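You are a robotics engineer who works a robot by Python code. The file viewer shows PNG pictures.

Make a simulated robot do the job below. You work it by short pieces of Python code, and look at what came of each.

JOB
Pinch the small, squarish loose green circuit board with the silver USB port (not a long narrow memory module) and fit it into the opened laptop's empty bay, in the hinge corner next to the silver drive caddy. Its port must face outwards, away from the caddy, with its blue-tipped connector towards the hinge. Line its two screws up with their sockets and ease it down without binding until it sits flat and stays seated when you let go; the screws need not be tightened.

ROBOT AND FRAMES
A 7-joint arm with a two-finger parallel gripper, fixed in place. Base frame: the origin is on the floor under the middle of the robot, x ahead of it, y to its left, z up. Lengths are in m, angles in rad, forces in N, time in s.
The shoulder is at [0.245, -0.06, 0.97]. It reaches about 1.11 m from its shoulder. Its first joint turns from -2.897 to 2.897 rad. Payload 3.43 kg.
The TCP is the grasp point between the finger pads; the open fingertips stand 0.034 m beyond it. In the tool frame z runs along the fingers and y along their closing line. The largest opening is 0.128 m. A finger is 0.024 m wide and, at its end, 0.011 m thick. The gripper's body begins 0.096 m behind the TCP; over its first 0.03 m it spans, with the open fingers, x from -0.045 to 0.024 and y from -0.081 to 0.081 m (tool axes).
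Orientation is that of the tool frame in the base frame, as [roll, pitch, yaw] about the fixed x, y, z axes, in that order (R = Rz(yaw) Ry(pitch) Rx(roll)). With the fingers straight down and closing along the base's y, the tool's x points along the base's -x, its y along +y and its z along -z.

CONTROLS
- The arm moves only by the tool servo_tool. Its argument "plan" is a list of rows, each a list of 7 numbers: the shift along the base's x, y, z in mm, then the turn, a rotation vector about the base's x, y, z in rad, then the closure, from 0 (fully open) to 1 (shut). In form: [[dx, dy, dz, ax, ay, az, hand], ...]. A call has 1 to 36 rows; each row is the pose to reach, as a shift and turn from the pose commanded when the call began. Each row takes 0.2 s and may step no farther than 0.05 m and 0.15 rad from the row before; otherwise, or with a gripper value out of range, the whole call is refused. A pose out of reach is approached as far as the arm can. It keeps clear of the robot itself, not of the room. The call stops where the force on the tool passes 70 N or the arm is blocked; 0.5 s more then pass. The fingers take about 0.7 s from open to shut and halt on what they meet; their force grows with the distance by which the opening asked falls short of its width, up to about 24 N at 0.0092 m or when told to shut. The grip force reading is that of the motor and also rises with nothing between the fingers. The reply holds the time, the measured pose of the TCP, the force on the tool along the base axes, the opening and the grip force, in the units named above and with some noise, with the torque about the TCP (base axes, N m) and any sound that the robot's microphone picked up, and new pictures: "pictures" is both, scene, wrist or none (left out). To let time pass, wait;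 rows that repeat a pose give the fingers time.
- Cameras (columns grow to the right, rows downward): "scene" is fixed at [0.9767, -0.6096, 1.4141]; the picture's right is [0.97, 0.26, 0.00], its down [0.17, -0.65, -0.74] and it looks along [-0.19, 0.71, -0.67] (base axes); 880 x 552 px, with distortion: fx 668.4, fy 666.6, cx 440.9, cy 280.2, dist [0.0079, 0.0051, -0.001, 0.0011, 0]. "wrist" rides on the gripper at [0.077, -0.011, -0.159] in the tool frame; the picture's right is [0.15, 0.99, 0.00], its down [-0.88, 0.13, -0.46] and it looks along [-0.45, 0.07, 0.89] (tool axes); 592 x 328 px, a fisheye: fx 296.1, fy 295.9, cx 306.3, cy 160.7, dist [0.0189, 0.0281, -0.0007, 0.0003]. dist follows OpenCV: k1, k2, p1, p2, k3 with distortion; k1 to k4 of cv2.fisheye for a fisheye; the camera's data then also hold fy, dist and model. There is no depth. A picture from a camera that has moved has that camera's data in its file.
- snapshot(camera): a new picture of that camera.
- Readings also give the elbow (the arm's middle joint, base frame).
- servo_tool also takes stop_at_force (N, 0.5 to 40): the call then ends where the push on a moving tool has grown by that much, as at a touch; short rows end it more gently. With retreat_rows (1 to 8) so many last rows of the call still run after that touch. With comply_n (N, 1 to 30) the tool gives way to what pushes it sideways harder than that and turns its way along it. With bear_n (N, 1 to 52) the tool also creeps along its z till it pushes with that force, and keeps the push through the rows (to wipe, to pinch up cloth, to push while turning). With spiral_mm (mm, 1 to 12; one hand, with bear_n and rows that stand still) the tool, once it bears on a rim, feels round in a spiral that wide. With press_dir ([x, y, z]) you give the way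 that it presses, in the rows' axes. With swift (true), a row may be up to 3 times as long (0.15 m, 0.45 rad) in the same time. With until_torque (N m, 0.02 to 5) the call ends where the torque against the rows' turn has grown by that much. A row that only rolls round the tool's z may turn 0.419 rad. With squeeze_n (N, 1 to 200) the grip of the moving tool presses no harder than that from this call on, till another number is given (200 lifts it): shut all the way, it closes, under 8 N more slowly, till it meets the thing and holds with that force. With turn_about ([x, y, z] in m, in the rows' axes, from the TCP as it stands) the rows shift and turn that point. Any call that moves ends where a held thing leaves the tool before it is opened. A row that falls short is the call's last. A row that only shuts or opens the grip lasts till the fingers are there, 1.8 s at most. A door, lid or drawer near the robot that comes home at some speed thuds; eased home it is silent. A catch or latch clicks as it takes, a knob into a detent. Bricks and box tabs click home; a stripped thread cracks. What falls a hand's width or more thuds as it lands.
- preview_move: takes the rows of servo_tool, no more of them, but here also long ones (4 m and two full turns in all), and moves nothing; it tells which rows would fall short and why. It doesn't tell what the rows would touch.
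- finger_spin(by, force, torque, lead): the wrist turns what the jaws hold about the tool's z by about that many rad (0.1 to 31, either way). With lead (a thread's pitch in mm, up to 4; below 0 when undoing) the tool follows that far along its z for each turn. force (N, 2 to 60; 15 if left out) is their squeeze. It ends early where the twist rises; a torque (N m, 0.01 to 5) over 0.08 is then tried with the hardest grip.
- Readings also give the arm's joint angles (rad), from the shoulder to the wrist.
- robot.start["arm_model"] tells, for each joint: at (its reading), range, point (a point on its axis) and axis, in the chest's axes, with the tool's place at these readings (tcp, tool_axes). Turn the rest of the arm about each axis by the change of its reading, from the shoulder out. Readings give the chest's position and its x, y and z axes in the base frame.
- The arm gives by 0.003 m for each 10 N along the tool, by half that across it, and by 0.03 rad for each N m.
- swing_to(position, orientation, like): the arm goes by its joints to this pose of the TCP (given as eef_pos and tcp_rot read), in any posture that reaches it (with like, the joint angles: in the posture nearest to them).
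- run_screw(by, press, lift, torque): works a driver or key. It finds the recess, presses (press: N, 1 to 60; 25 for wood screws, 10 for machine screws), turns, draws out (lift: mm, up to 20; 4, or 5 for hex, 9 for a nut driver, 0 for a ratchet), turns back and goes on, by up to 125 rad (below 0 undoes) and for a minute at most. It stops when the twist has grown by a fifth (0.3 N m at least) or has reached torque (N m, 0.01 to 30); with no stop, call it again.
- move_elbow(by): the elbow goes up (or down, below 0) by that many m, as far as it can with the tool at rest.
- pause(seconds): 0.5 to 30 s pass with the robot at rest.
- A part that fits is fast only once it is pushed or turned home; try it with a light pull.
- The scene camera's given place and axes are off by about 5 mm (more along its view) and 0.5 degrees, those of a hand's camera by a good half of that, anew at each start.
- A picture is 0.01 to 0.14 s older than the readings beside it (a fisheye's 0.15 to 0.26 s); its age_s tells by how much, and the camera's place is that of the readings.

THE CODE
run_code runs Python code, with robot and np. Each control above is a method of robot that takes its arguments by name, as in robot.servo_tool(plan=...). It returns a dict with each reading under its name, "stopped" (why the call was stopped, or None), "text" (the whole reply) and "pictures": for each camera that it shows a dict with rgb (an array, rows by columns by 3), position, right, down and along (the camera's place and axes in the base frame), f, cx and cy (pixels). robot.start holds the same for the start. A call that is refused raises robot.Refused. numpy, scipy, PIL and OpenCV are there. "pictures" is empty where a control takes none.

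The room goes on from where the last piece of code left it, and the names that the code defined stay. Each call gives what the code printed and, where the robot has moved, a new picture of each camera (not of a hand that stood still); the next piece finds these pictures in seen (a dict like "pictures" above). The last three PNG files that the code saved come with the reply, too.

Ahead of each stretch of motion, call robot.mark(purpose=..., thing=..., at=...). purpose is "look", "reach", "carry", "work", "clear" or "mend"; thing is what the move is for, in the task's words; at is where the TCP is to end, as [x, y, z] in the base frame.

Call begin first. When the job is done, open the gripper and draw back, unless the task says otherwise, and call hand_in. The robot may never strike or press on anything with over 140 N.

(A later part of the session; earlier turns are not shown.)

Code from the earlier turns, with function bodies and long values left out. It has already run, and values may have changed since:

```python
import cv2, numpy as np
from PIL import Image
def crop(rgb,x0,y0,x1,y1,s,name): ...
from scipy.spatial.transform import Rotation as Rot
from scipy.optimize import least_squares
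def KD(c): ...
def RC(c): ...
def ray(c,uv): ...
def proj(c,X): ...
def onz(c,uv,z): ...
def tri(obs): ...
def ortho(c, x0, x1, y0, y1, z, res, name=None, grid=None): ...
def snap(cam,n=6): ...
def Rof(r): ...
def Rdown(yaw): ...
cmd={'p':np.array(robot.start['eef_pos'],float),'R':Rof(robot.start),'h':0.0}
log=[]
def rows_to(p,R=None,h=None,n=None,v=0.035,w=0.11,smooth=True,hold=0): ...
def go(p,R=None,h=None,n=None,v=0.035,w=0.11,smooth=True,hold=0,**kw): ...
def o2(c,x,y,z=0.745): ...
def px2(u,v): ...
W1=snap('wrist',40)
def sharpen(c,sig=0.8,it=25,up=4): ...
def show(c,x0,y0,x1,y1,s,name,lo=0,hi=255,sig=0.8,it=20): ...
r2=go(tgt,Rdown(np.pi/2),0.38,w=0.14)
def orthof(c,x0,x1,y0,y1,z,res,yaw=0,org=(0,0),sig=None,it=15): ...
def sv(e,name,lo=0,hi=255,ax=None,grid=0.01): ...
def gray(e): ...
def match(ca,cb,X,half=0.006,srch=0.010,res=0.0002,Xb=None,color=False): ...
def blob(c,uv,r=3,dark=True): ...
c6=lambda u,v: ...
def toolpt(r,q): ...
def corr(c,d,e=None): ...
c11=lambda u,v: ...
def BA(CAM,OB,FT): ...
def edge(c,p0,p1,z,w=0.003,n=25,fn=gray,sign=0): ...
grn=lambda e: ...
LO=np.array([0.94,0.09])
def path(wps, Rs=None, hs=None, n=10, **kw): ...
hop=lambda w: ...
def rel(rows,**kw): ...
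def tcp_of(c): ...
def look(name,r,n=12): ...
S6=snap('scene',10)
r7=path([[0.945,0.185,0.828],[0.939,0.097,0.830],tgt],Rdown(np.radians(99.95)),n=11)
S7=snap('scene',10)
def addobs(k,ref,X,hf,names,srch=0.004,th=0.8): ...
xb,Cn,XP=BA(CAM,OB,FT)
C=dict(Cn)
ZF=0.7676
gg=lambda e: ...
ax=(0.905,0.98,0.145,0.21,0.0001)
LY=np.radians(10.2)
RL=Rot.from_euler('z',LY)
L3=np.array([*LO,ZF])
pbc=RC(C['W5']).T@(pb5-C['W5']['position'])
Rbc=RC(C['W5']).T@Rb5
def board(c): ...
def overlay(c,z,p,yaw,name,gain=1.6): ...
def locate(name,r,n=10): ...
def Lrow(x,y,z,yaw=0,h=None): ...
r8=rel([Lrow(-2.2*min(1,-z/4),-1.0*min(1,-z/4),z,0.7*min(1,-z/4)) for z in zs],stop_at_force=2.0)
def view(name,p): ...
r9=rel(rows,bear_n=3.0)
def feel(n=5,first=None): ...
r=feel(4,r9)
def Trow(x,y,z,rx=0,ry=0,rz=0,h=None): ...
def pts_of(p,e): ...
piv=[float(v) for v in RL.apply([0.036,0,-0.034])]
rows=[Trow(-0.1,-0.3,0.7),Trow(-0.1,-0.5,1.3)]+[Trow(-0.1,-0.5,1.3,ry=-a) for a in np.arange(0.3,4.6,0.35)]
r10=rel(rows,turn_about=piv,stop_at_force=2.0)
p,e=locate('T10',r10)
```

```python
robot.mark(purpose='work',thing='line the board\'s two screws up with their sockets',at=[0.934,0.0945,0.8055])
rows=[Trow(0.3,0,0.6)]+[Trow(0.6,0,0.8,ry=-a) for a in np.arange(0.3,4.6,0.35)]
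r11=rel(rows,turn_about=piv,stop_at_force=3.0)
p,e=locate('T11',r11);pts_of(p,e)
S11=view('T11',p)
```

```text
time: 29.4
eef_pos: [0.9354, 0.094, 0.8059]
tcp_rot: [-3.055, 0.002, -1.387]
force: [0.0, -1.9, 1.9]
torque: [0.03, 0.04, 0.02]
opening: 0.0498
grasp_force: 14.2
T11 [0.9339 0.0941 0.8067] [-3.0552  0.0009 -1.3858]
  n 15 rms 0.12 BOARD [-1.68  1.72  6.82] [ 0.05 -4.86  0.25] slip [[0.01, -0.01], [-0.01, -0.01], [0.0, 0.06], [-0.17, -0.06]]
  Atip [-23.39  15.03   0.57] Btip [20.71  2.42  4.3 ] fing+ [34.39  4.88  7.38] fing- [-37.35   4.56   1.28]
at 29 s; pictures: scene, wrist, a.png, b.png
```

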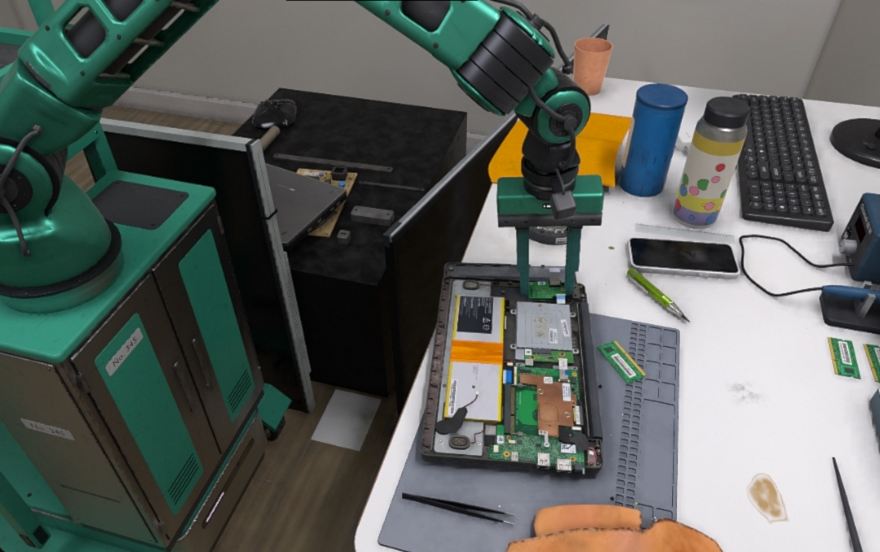

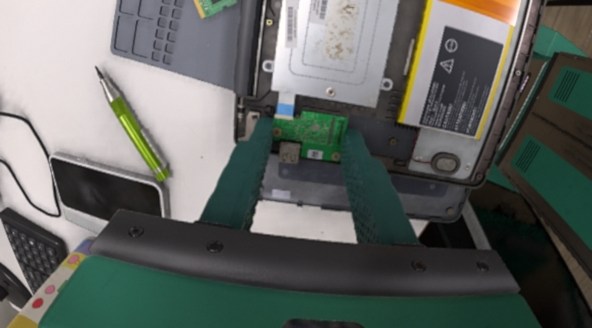

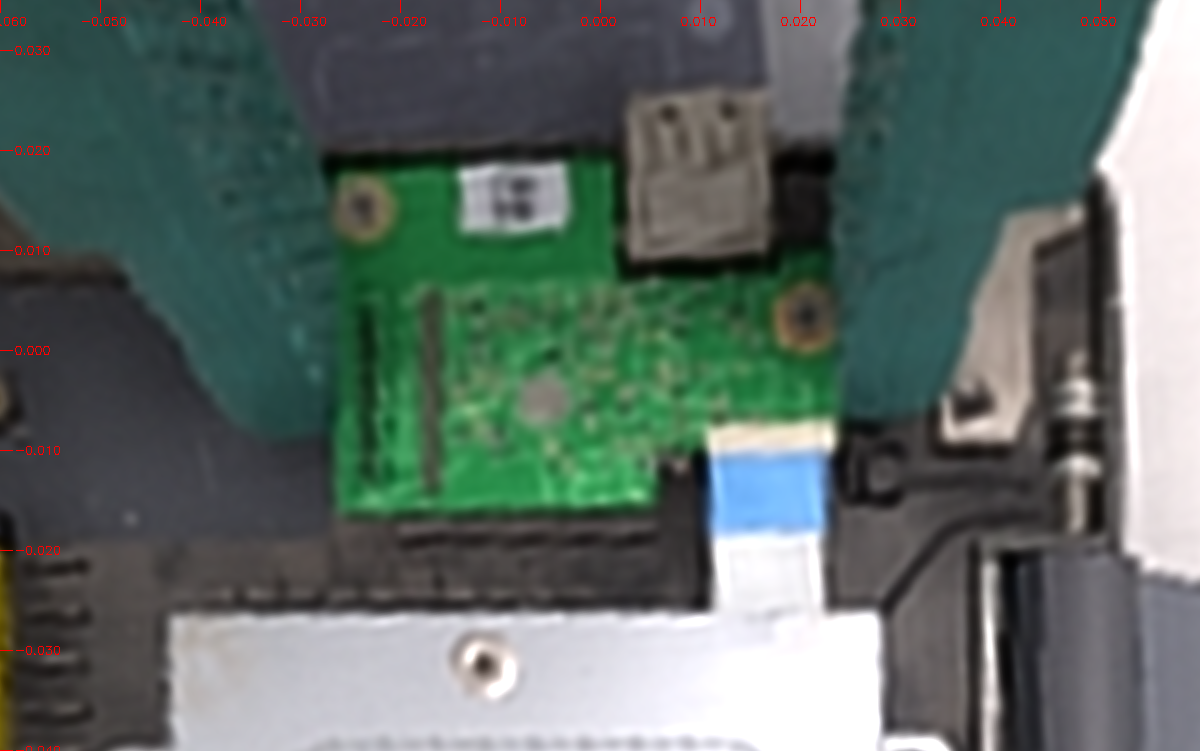

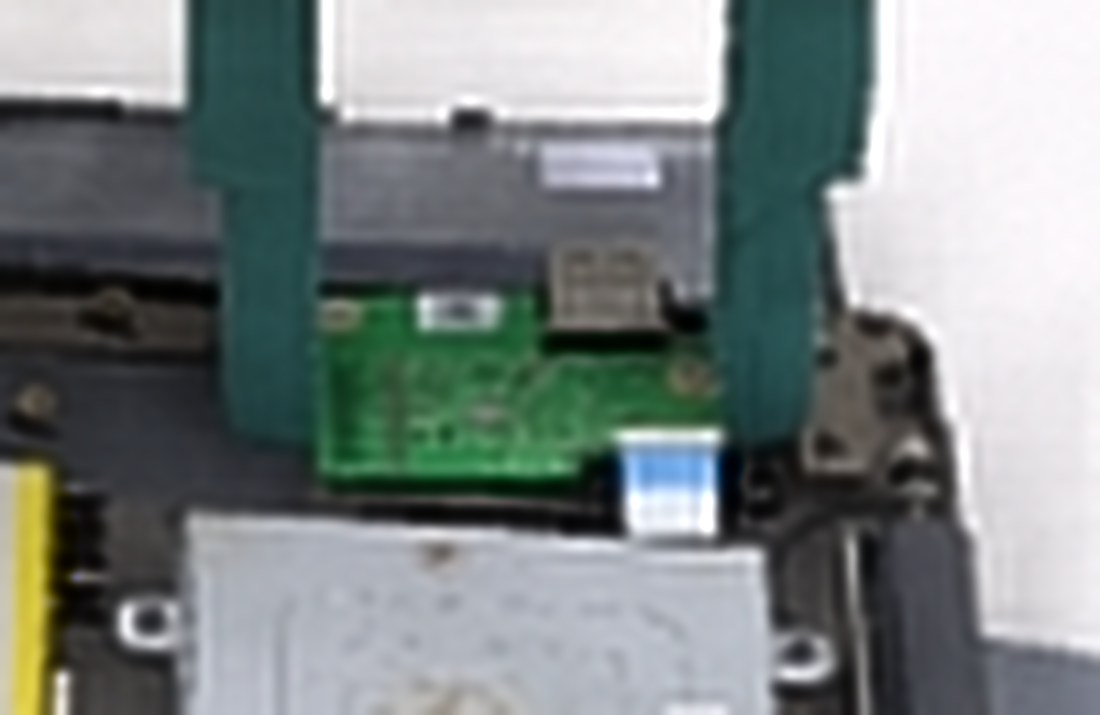

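```python
r=feel(4,r11)
```

```text
[[ 0.   -1.9   1.9   0.03  0.04  0.02]
 [ 0.05 -0.22  0.94  0.02  0.03  0.04]
 [ 0.18 -0.45  0.76 -0.02 -0.02  0.02]
 [-0.14 -0.36  0.95 -0.01  0.05  0.01]
 [ 0.09 -0.27  1.25  0.01  0.01  0.01]]
F [-0.08 -0.64  1.16] T [0.01  0.021 0.02 ] contact from board centre mm [-17.8  31. ]
at 31 s; pictures: scene, wrist
```

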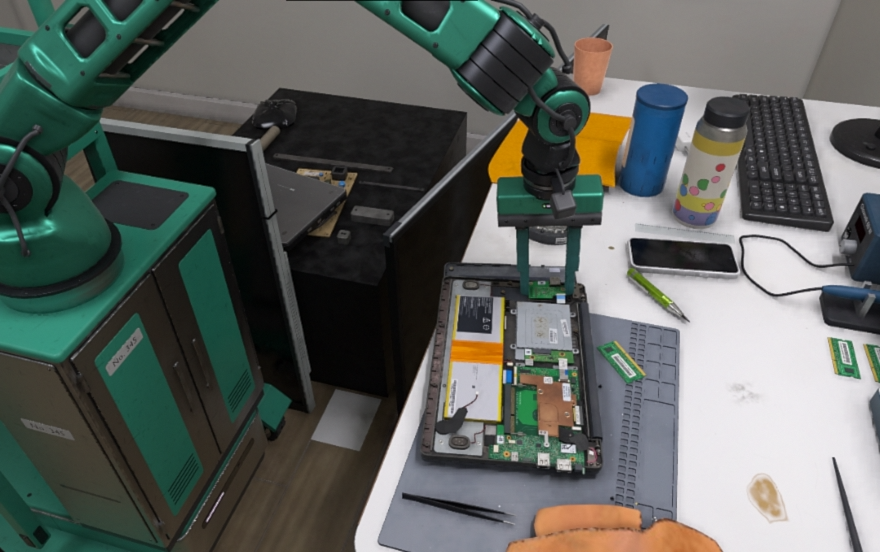

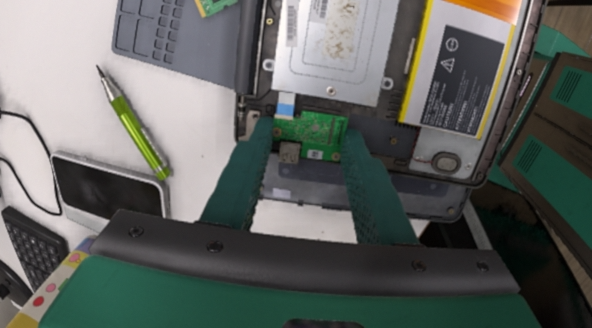

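```python
robot.mark(purpose='work',thing='line the board\'s two screws up with their sockets',at=[0.933,0.0937,0.806])
r12=rel([Trow(-a,0,0) for a in np.arange(0.3,2.5,0.3)],stop_at_force=3.0)
p,e=locate('T12',r12);pts_of(p,e)
```

```text
time: 32.6
eef_pos: [0.9349, 0.0943, 0.8058]
tcp_rot: [-3.055, 0.004, -1.387]
force: [0.6, 0.6, 2.5]
torque: [0.03, 0.05, -0.03]
opening: 0.0497
grasp_force: 14.4
stopped in row 4: the force on the tool changed by as much as was asked; the commanded pose now lies on the row's line, as far along as the tool got
T12 [0.9336 0.0943 0.8066] [-3.0545  0.0019 -1.3856]
  n 15 rms 0.14 BOARD [-1.85  2.29  6.87] [ 0.19 -5.29  0.23] slip [[0.0, -0.01], [-0.0, -0.02], [0.0, 0.03], [-0.14, -0.06]]
  Atip [-23.5   15.62   0.49] Btip [20.56  2.99  4.53] fing+ [34.22  5.44  7.71] fing- [-37.47   5.16   1.07]
at 33 s; pictures: scene, wrist
```

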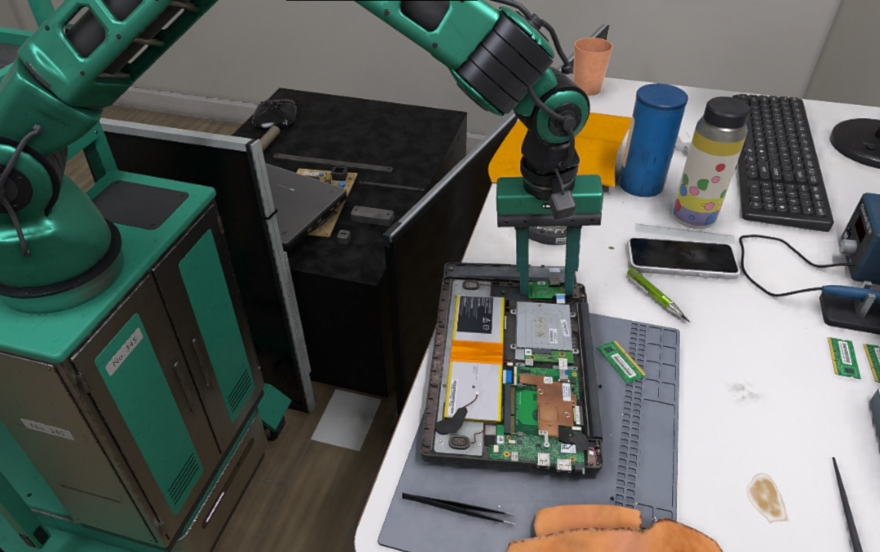

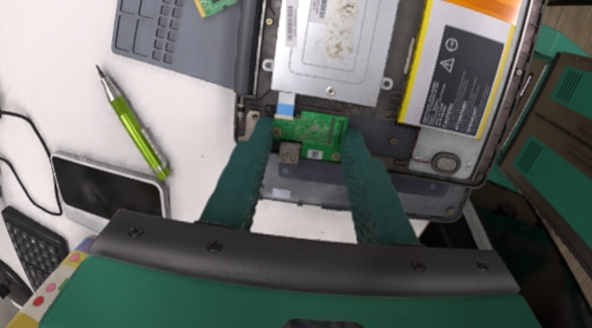

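```python
cnt=[12]
def slide(x,y,n=6,bear=2.5,hold=4,rz=0,**kw):
    rows=[Trow(x*s,y*s,0,rz=rz*s) for s in list(np.linspace(0,1,n+1)[1:])+[1]*hold]
    r=rel(rows,bear_n=bear,**kw);cnt[0]+=1
    print('  F_L',RL.inv().apply(r.get('mean force',r['force'])).round(2),'T_L',RL.inv().apply(r['torque']).round(3))
    p,e=locate('T%d'%cnt[0],r);pts_of(p,e);return r,p,e
robot.mark(purpose='work',thing='line the board\'s two screws up with their sockets',at=[0.933,0.094,0.806])
r,p,e=slide(-1.8,-0.2)
```

```text
time: 35.0
eef_pos: [0.9323, 0.093, 0.8065]
tcp_rot: [-3.055, 0.004, -1.385]
force: [-0.5, -0.4, 3.6]
mean force: [0.23, 0.79, 2.38]
torque: [0.03, 0.1, -0.01]
opening: 0.0498
grasp_force: 14.1
  F_L [0.37 0.74 2.38] T_L [ 0.047  0.093 -0.01 ]
T13 [0.9316 0.0938 0.8068] [-3.0573  0.0032 -1.3859]
  n 15 rms 0.15 BOARD [-3.77  1.6   6.87] [ 0.22 -5.24  0.23] slip [[-0.0, -0.01], [-0.0, -0.02], [-0.0, 0.04], [-0.13, -0.06]]
  Atip [-25.43  14.93   0.52] Btip [18.64  2.31  4.51] fing+ [32.3   4.76  7.68] fing- [-39.4    4.47   1.1 ]
at 35 s; pictures: scene, wrist
```

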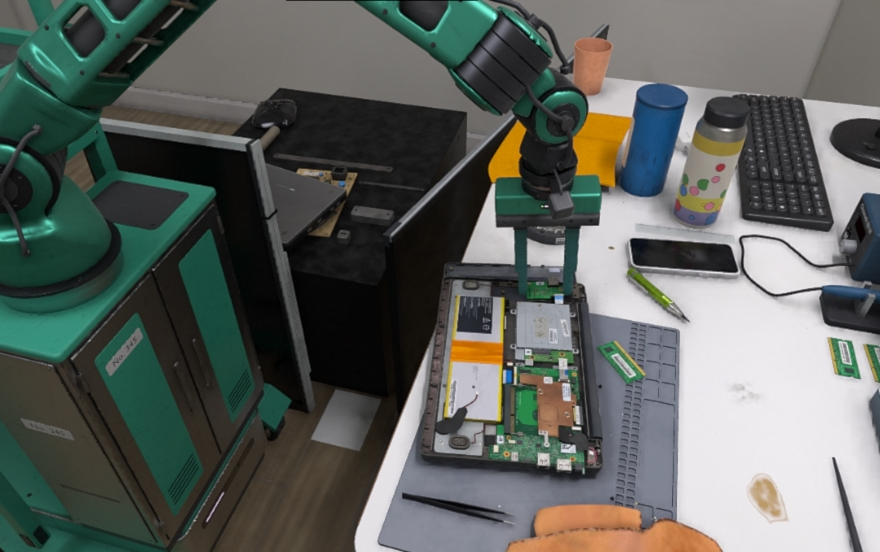

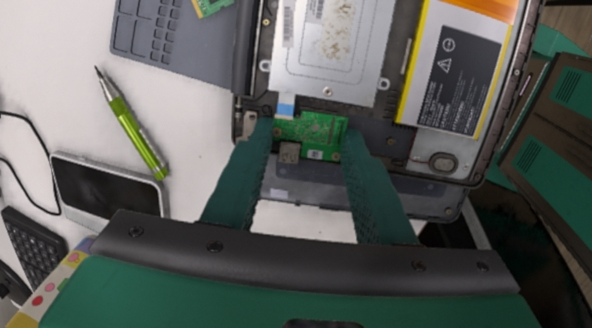

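```python
r=feel(5,r)
for n in('W4','W5'):print(n,C[n]['position']+RC(C[n])@pbc)
for l,n in zip([r7,r8,r9,r10,r11,r12,log[-1]],['T7','T8','T9','T10','T11','T12','T13']):
    c=C[n];pb=c['position']+RC(c)@pbc
    print(n,(Rof(l).inv().apply(pb-np.array(l['eef_pos']))*1000).round(2),(c['R'].inv().apply(pb-c['tcp'])*1000).round(2))
```

```text
[[ 0.23  0.79  2.38  0.03  0.1  -0.01]
 [-0.35  1.04  3.08  0.    0.06 -0.03]
 [ 0.11  0.74  3.05 -0.01  0.08 -0.01]
 [ 0.29  0.52  3.39  0.02  0.09 -0.02]
 [ 0.    0.67  2.8   0.05  0.09  0.03]
 [-0.32  0.57  3.07  0.01  0.05  0.03]]
F [0.12 0.71 2.96] T [ 0.03   0.074 -0.002] contact from board centre mm [-24.6   4.6]
W4 [0.9406 0.1799 0.7531]
W5 [0.9406 0.1812 0.7535]
T7 [ 2.84 -0.86 30.39] [ 1.87  1.01 30.65]
T8 [ 3.37 -0.54 30.78] [ 3.71 -0.69 32.7 ]
T9 [ 3.86 -0.15 32.56] [ 3.35  0.26 30.84]
T10 [ 4.34  0.19 32.5 ] [ 3.9   0.75 30.71]
T11 [ 3.11  0.61 31.54] [ 3.46 -0.74 32.44]
T12 [ 2.98  0.32 31.41] [ 3.16 -0.88 32.28]
T13 [ 2.87 -0.48 32.18] [ 3.76 -1.02 32.48]
at 38 s; pictures: scene, wrist
```

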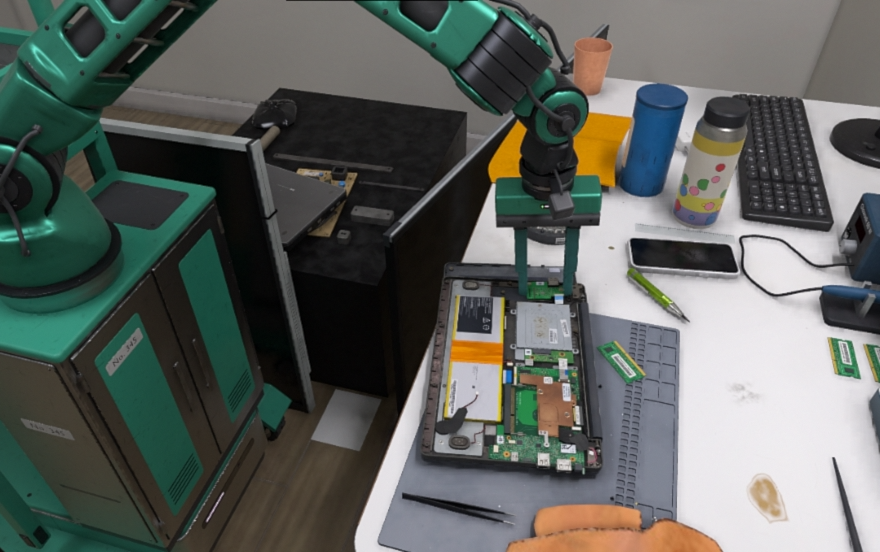

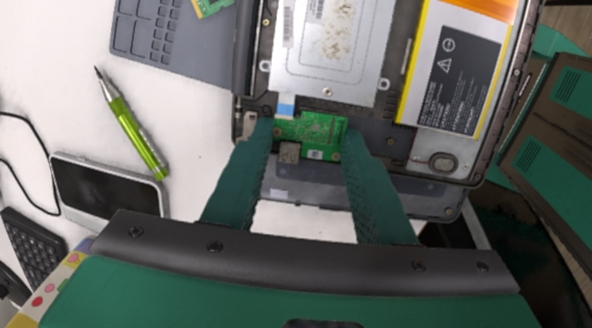

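```python
ob=[]
for uv,z,hf in(((66,15),0.751,.008),((158,122),0.755,.008),((35,146),0.76,.008),((160,137),0.76,.008),((172,205),0.76,.008),((262,28),0.7726,.007),((421,31),0.77,.006),((500,22),0.7705,.008),((513,94),0.755,.007),((311,106),0.7563,.008),((297,198),0.765,.008),((312,76),0.755,.006),((490,70),0.755,.007),((110,68),0.757,.008),((538,42),0.772,.008)):
    X=onz(C['W4'],np.array(uv,float),z);Y,q=match(C['W4'],C['W5'],X,hf,0.003)
    if q>0.93:ob.append((X,proj(C['W5'],Y)))
Xs=np.array([o[0] for o in ob]);U=np.array([o[1] for o in ob]);z=np.zeros(6)
s=least_squares(lambda e:((proj(corr(C['W4'],z,e),Xs)-U)/0.1).ravel(),z,loss='soft_l1',x_scale=0.001)
c5=corr(C['W4'],z,s.x);print(len(ob),np.std(s.fun)*.1,s.x,'board point moved',(c5['position']+RC(c5)@pbc-C['W4']['position']-RC(C['W4'])@pbc)*1000)
# finger corners relative to the board
c=Cn['W2'];
for sy in(-1,1):
    X=toolpt(r2,[0,sy*0.025,0.034]);print(Rbc.T@(RC(c).T@(X-c['position'])-pbc)*1000)
show(S6,535,228,595,265,18,'a.png',0,200,0.6)
show(S7,518,265,582,305,17,'b.png',0,140,0.6)
show(W1,305,92,352,112,24,'c.png',80,255,0.8,40)
```

```text
15 0.5615729161194348 [ 0.0009  0.0023  0.0007 -0.0039  0.002   0.0065] board point moved [0.0527 1.4696 0.4674]
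[25.1055  3.2293 -1.8091]
[-24.8931   3.0643  -1.4764]
at 38 s; pictures: a.png, b.png, c.png
```

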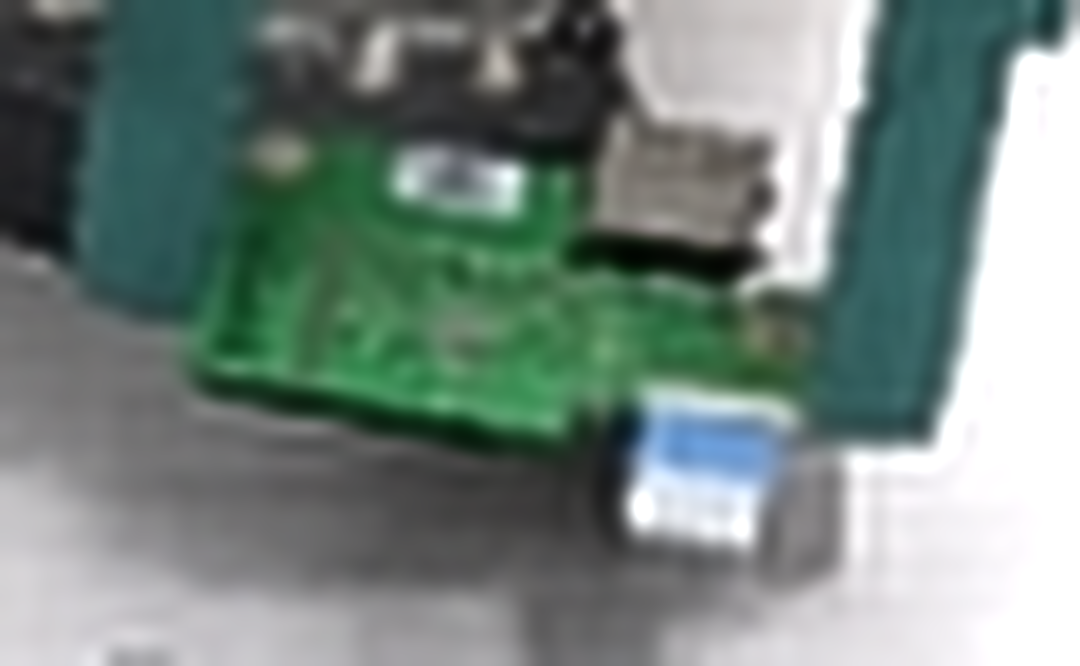

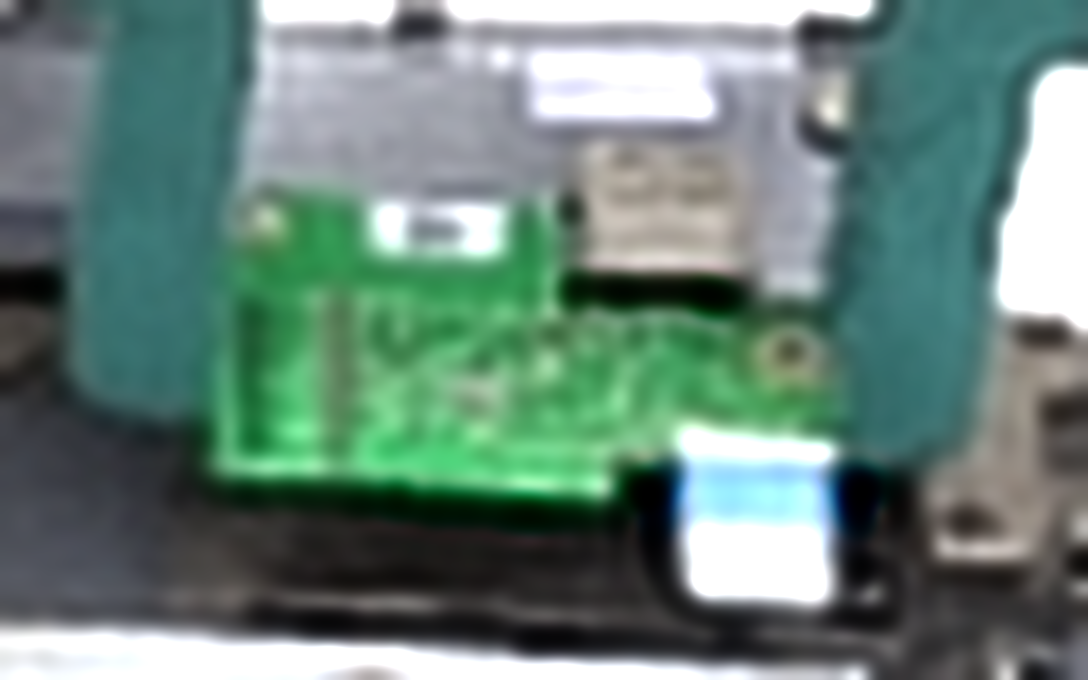

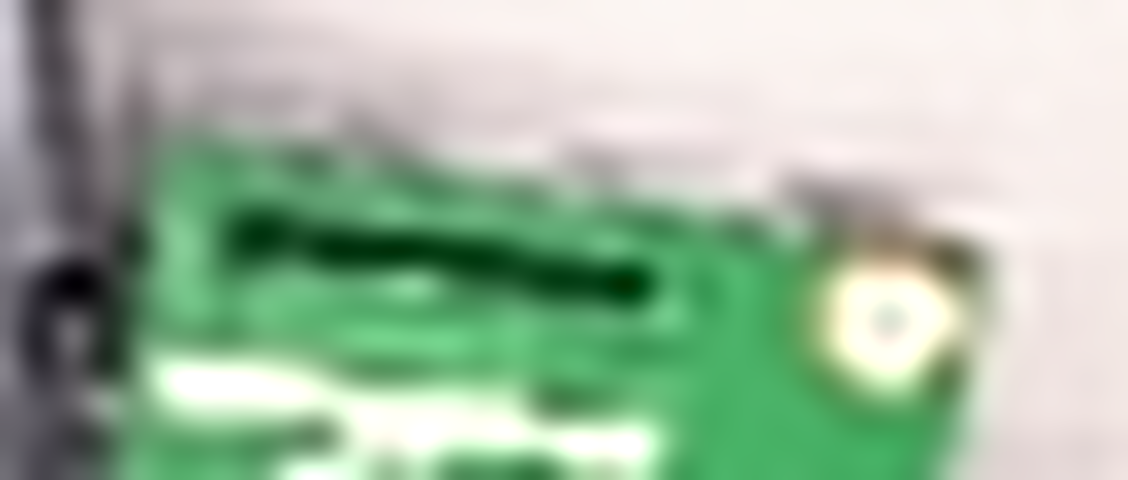

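```python
import matplotlib; matplotlib.use('Agg')
import matplotlib.pyplot as plt
fig,axs=plt.subplots(3,1,figsize=(13,11))
for a,(x0,x1) in zip(axs,((-0.019,0.002),(0.006,0.020),(-0.050,-0.043))):
    for n in('W1','W2','S','W7','W4'):
        xx1=-0.010 if (n=='W1' and x0==-0.019) else x1
        e=gray(orthof(C[n],x0,xx1,-0.030,0.032,ZF,0.0001,LY,LO,sig=0.7)).mean(1)
        a.plot(32-np.arange(len(e))*0.1,e,label=n+str((RL.inv().apply(C[n]['position']-L3)*1000).round(0)))
    a.set_ylim(0,190);a.set_xticks(np.arange(-30,33,2));a.grid();a.legend(fontsize=7)
plt.tight_layout();plt.savefig('a.png')
ax=(0.015,0.040,-0.020,0.025,0.00007)
sv(np.hstack([orthof(C[n],*ax[:4],ZF+0.003,ax[4],LY,LO,sig=0.8,it=30)*g for n,g in(('W1',1),('W2',1.9),('S',2.2),('W4',1.9))]),'b.png',10,210,ax,0.005);
```

```text
Traceback (most recent call last):
  File "code31", line 2, in <module>
    import matplotlib; matplotlib.use('Agg')
    ^^^^^^^^^^^^^^^^^
ModuleNotFoundError: No module named 'matplotlib'
at 38 s; pictures: none, as the robot has not moved
```

```python
im=np.full((1080,1260,3),255,np.uint8);cols={'W1':(255,0,0),'W2':(0,150,0),'S':(0,0,255),'W7':(200,0,200),'W4':(0,170,170)}
for j,(x0,x1) in enumerate(((-0.019,0.002),(0.006,0.020),(-0.050,-0.043))):
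    for y in range(-30,33,2):
        u=(y+30)*20;cv2.line(im,(u,j*360),(u,j*360+340),(220,220,220));cv2.putText(im,str(y),(u-10,j*360+355),0,0.4,(0,0,0))
    for n in cols:
        xx1=-0.010 if (n=='W1' and j==0) else x1
        e=gray(orthof(C[n],x0,xx1,-0.030,0.032,ZF,0.0001,LY,LO,sig=0.7)).mean(1)
        cv2.polylines(im,[np.c_[(62-np.arange(len(e))*0.1)*20,j*360+340-e.clip(0,190)*1.75].astype(np.int32)],False,cols[n],1,cv2.LINE_AA)
for n in cols:print(n,cols[n],(RL.inv().apply(C[n]['position']-L3)*1000).round(0))
Image.fromarray(im).save('a.png')
ax=(0.015,0.040,-0.020,0.025,0.00007)
sv(np.hstack([orthof(C[n],*ax[:4],ZF+0.003,ax[4],LY,LO,sig=0.8,it=30)*g for n,g in(('W1',1),('W2',1.9),('S',2.2),('W4',1.9))]),'b.png',10,210,ax,0.005);
```

```text
W1 (255, 0, 0) [-87.  75. 268.]
W2 (0, 150, 0) [ 10. -35. 214.]
S (0, 0, 255) [ -85. -693.  645.]
W7 (200, 0, 200) [ 13. -75. 207.]
W4 (0, 170, 170) [ 14.   9. 177.]
at 38 s; pictures: a.png, b.png
```

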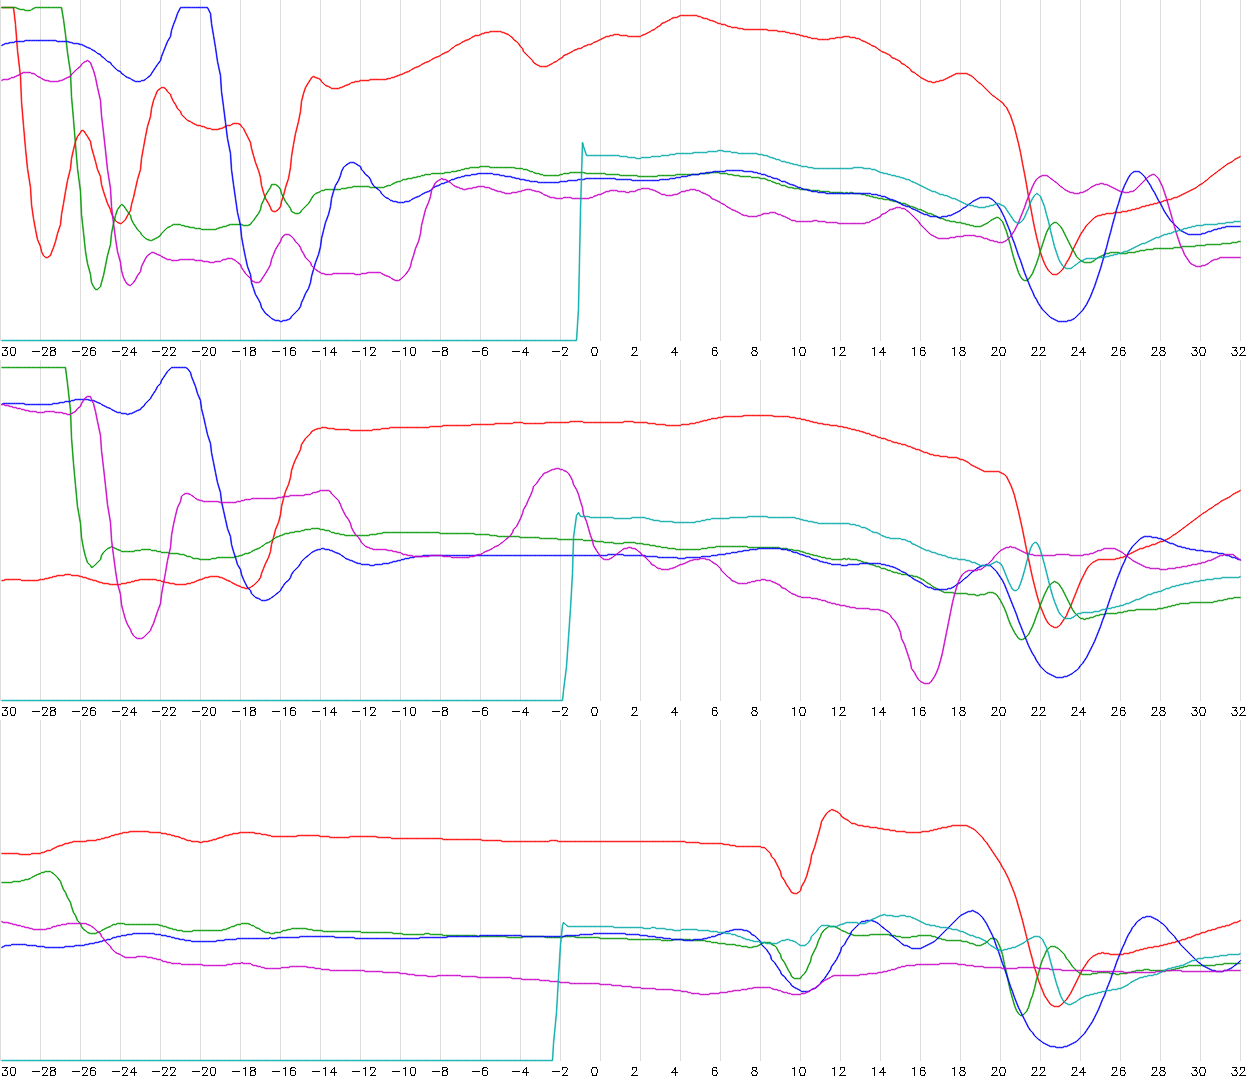

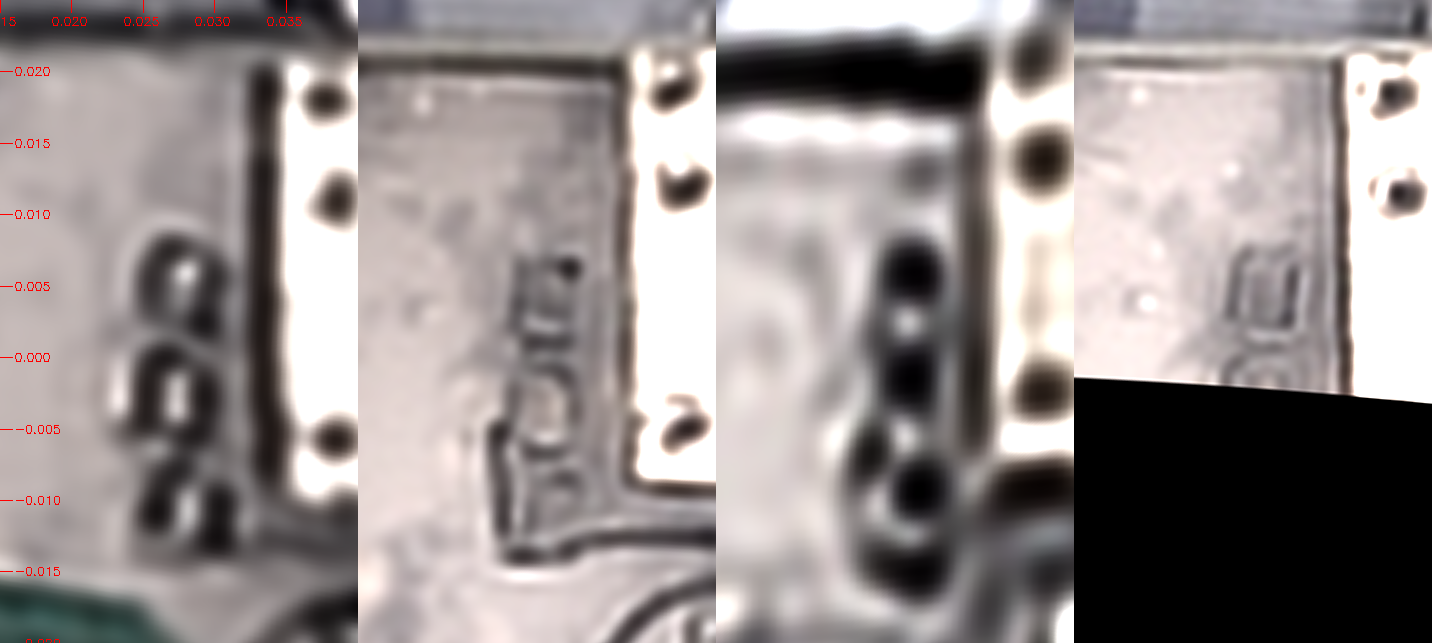

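```python
robot.mark(purpose='work',thing='line the board\'s two screws up with their sockets',at=[0.9303,0.0927,0.806])
r,p,e=slide(-2.0,0.3)
```

```text
time: 39.7
eef_pos: [0.932, 0.094, 0.8061]
tcp_rot: [-3.055, 0.001, -1.387]
force: [0.8, 0.9, 3.0]
mean force: [0.84, 0.87, 2.63]
torque: [-0.01, 0.03, -0.01]
opening: 0.0497
grasp_force: 14.4
  F_L [0.98 0.71 2.63] T_L [-0.005  0.031 -0.01 ]
T14 [0.93   0.0931 0.806 ] [-3.0562  0.0051 -1.3841]
  n 15 rms 0.16 BOARD [-5.05  2.04  6.83] [ 0.16 -5.22  0.25] slip [[0.01, -0.01], [0.01, -0.04], [0.0, 0.05], [-0.12, -0.05]]
  Atip [-26.72  15.36   0.47] Btip [17.36  2.75  4.46] fing+ [31.02  5.21  7.62] fing- [-40.69   4.89   1.07]
at 40 s; pictures: scene, wrist
```

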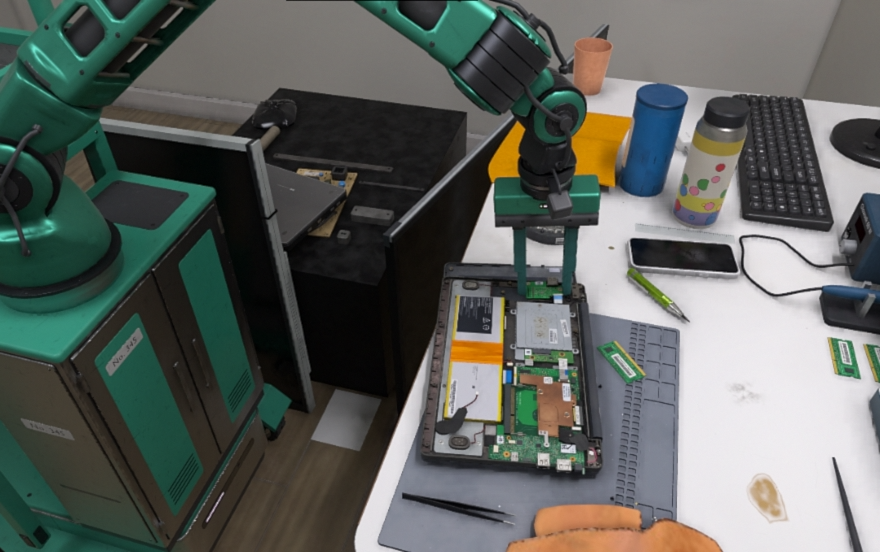

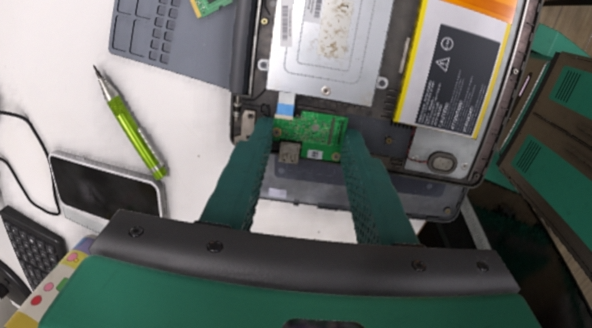

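```python
robot.mark(purpose='work',thing='line the board\'s two screws up with their sockets',at=[0.938,0.095,0.806])
r,p,e=slide(7.0,0.3,n=14,stop_at_force=5.0)
```

```text
time: 43.5
eef_pos: [0.9376, 0.0956, 0.8059]
tcp_rot: [-3.058, 0.004, -1.388]
force: [-1.2, 0.4, 3.3]
mean force: [-0.86, 0.34, 2.2]
torque: [0.0, 0.06, -0.01]
opening: 0.0498
grasp_force: 14.3
  F_L [-0.79  0.49  2.2 ] T_L [ 0.011  0.059 -0.01 ]
T15 [0.9369 0.0951 0.8062] [-3.0568  0.0058 -1.3857]
  n 15 rms 0.14 BOARD [0.75 2.5  6.75] [ 0.13 -5.19  0.2 ] slip [[0.01, -0.02], [0.0, -0.01], [-0.03, 0.05], [-0.17, -0.05]]
  Atip [-20.91  15.84   0.4 ] Btip [23.16  3.19  4.37] fing+ [36.82  5.64  7.53] fing- [-34.89   5.38   1.01]
at 44 s; pictures: scene, wrist
```

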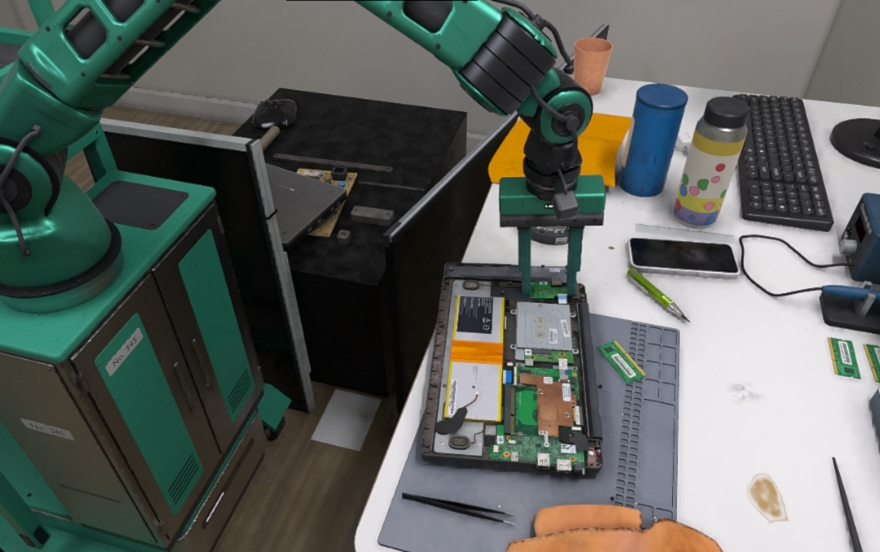

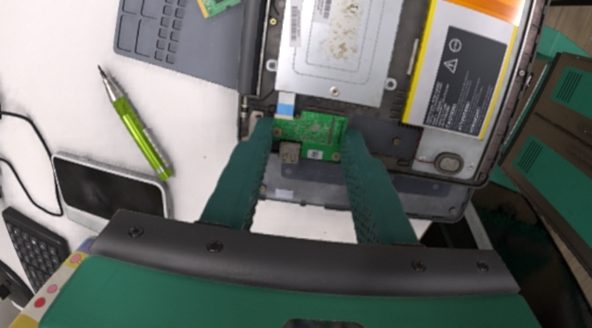

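```python
robot.mark(purpose='work',thing='line the board\'s two screws up with their sockets',at=[0.936,0.0905,0.806])
r,p,e=slide(-2.5,-4.5,n=12,stop_at_force=5.0)
```

```text
time: 46.9
eef_pos: [0.9354, 0.0898, 0.8067]
tcp_rot: [-3.058, 0.004, -1.388]
force: [-1.6, 0.7, 1.1]
mean force: [0.09, 1.16, 2.67]
torque: [0.06, 0.04, -0.01]
opening: 0.0498
grasp_force: 14.3
  F_L [0.29 1.13 2.67] T_L [ 0.066  0.029 -0.01 ]
T16 [0.9351 0.091  0.8059] [-3.0576  0.0035 -1.3853]
  n 15 rms 0.14 BOARD [-1.77 -1.89  6.73] [ 0.1  -5.08  0.21] slip [[0.0, 0.0], [0.01, -0.02], [-0.01, 0.05], [-0.18, -0.06]]
  Atip [-23.44  11.43   0.41] Btip [20.63 -1.2   4.3 ] fing+ [34.3   1.25  7.43] fing- [-37.42   0.98   1.05]
at 47 s; pictures: scene, wrist
```

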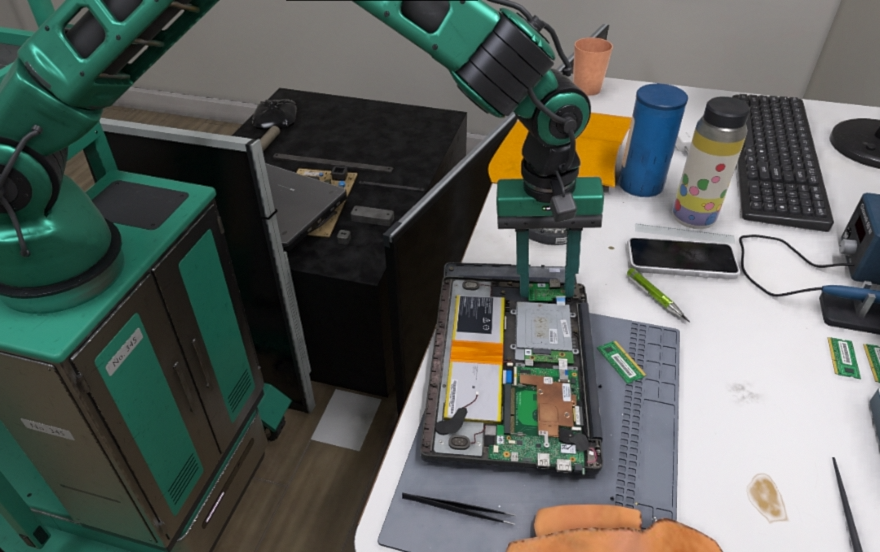

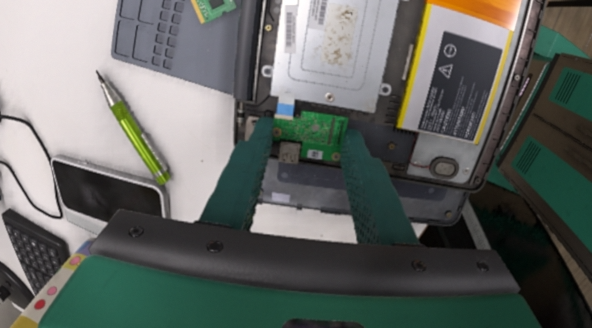

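```python
robot.mark(purpose='work',thing='line the board\'s two screws up with their sockets',at=[0.9447,0.0945,0.806])
r,p,e=slide(10.5,2.5,n=20,stop_at_force=4.5)
```

```text
time: 48.4
eef_pos: [0.9362, 0.0908, 0.8051]
tcp_rot: [-3.062, 0.003, -1.387]
force: [-1.0, -0.1, 0.4]
torque: [0.0, 0.04, 0.02]
opening: 0.0498
grasp_force: 14.3
stopped in row 6: the force on the tool changed by as much as was asked; the commanded pose now lies on the row's line, as far along as the tool got
  F_L [-1.    0.08  0.4 ] T_L [0.007 0.039 0.02 ]
T17 [0.936  0.0909 0.8069] [-3.062   0.0042 -1.3863]
  n 15 rms 0.14 BOARD [-0.37 -1.8   7.09] [ 0.09 -5.22  0.24] slip [[-0.01, -0.0], [0.01, -0.02], [-0.03, 0.05], [-0.19, -0.07]]
  Atip [-22.03  11.52   0.72] Btip [22.04 -1.09  4.72] fing+ [35.7   1.36  7.88] fing- [-36.     1.06   1.33]
at 48 s; pictures: scene, wrist
```

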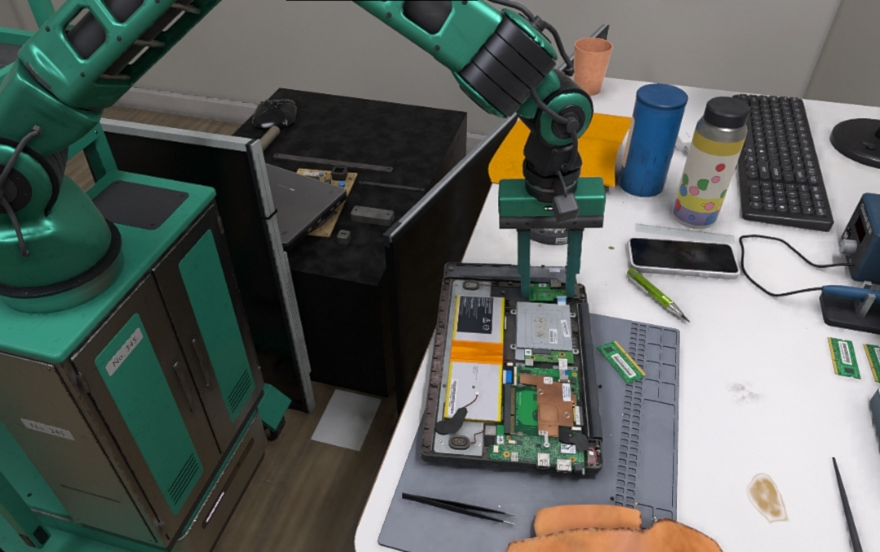

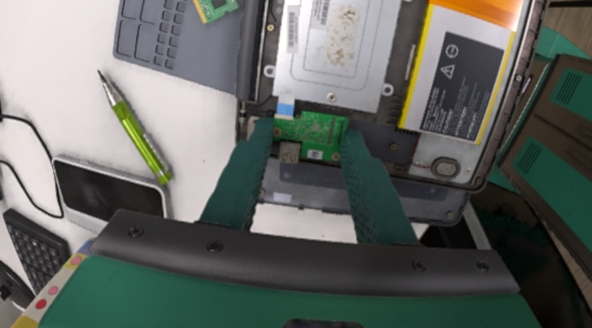

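```python
robot.mark(purpose='work',thing='line the board\'s two screws up with their sockets',at=[0.9373,0.091,0.806])
r=rel([Trow(a,0,0) for a in(0.3,0.6,0.9,1.2,1.2,1.2,1.2)])
p,e=locate('T18',r);pts_of(p,e);cnt[0]=18
r=feel(4,r)
```

```text
time: 49.9
eef_pos: [0.9367, 0.0906, 0.8051]
tcp_rot: [-3.062, 0.003, -1.387]
force: [-0.4, 0.8, 0.9]
mean force: [-0.73, 0.43, 1.13]
torque: [0.01, 0.04, 0.02]
opening: 0.0498
grasp_force: 14.1
T18 [0.9364 0.0906 0.8069] [-3.0613  0.0047 -1.3863]
  n 15 rms 0.16 BOARD [-0.23 -2.12  6.8 ] [ 0.11 -4.89  0.23] slip [[0.0, 0.0], [0.02, -0.02], [-0.04, 0.05], [-0.2, -0.06]]
  Atip [-21.93  11.21   0.56] Btip [22.17 -1.42  4.3 ] fing+ [35.84  1.03  7.38] fing- [-35.89   0.75   1.25]
[[-0.73  0.43  1.13  0.01  0.04  0.02]
 [-0.32  0.14  1.12 -0.02  0.05  0.  ]
 [-0.34  0.29  1.32  0.02 -0.01 -0.01]
 [-0.1  -0.06  1.16  0.01  0.04 -0.01]
 [-0.13 -0.05  1.01  0.01  0.01  0.02]]
F [-0.29  0.21  1.15] T [0.011 0.025 0.004] contact from board centre mm [-11.1   7.1]
at 52 s; pictures: scene, wrist
```

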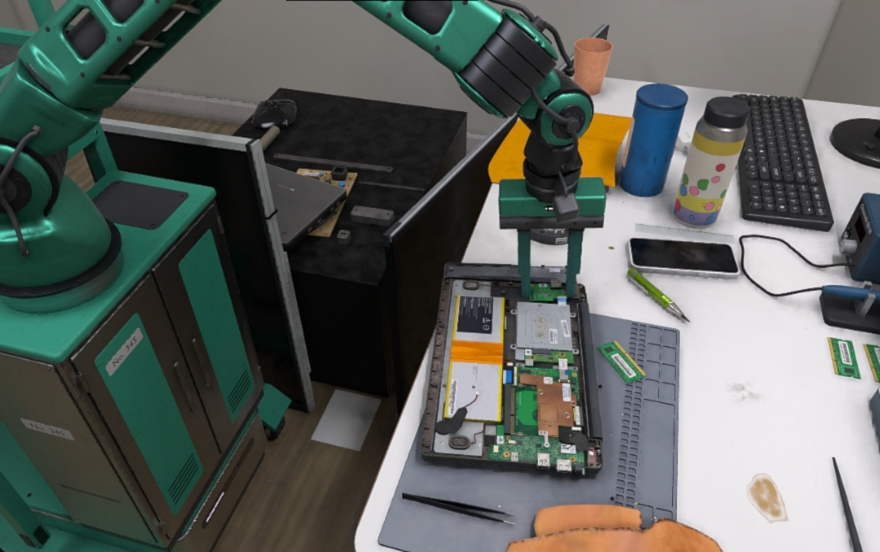

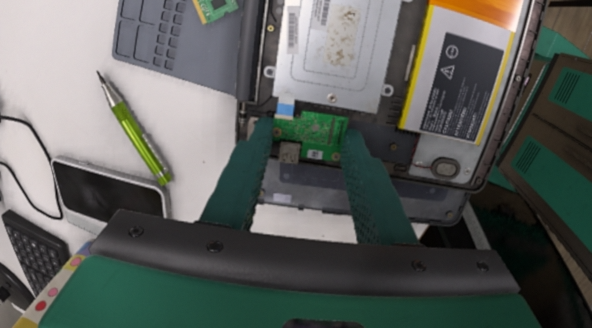

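```python
robot.mark(purpose='work',thing='line the board\'s two screws up with their sockets',at=[0.9447,0.0945,0.806])
r,p,e=slide(8.5,2.8,n=17,stop_at_force=6.5,bear=2.0)
```

```text
time: 56.4
eef_pos: [0.9449, 0.0951, 0.8049]
tcp_rot: [-3.066, 0.001, -1.386]
force: [-2.2, -0.5, 0.8]
mean force: [-2.23, -1.36, 1.77]
torque: [-0.04, 0.11, -0.01]
opening: 0.0498
grasp_force: 14.0
  F_L [-2.44 -0.94  1.77] T_L [-0.02   0.115 -0.01 ]
T19 [0.9448 0.094  0.8056] [-3.0656  0.0021 -1.3868]
  n 15 rms 0.19 BOARD [7.83 0.63 6.61] [ 0.07 -4.73  0.14] slip [[-0.02, 0.01], [-0.03, 0.0], [-0.07, 0.0], [-0.32, 0.05]]
  Atip [-13.87  13.98   0.42] Btip [30.22  1.29  4.04] fing+ [43.91  3.72  7.09] fing- [-27.85   3.55   1.15]
at 56 s; pictures: scene, wrist
```

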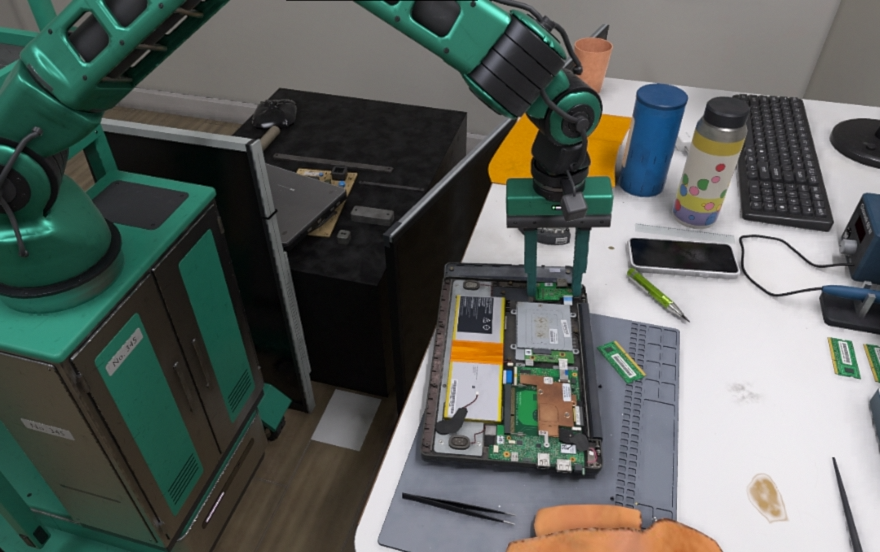

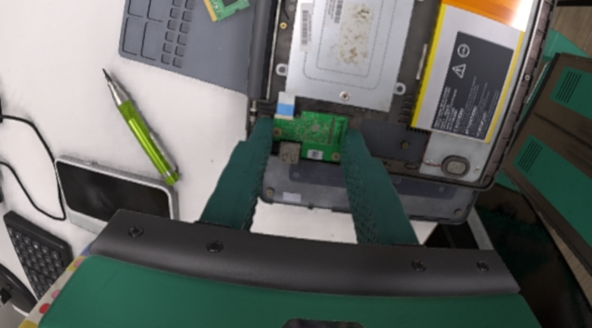

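```python
r=feel(6,r);S19=view('T19',p)
```

```text
[[-2.23 -1.36  1.77 -0.04  0.11 -0.01]
 [-2.17 -1.28  1.04  0.    0.13 -0.01]
 [-2.5  -1.89  1.28 -0.08  0.12 -0.01]
 [-2.35 -1.2   1.25 -0.04  0.1  -0.04]
 [-2.31 -1.2   0.61 -0.02  0.07 -0.04]
 [-2.64 -1.49  0.61 -0.02  0.12 -0.05]
 [-2.   -0.53  0.33 -0.03  0.13 -0.02]]
F [-2.5  -0.85  0.98] T [-0.013  0.115 -0.026] contact from board centre mm [-17.8  -9. ]
at 59 s; pictures: scene, wrist, a.png, b.png
```

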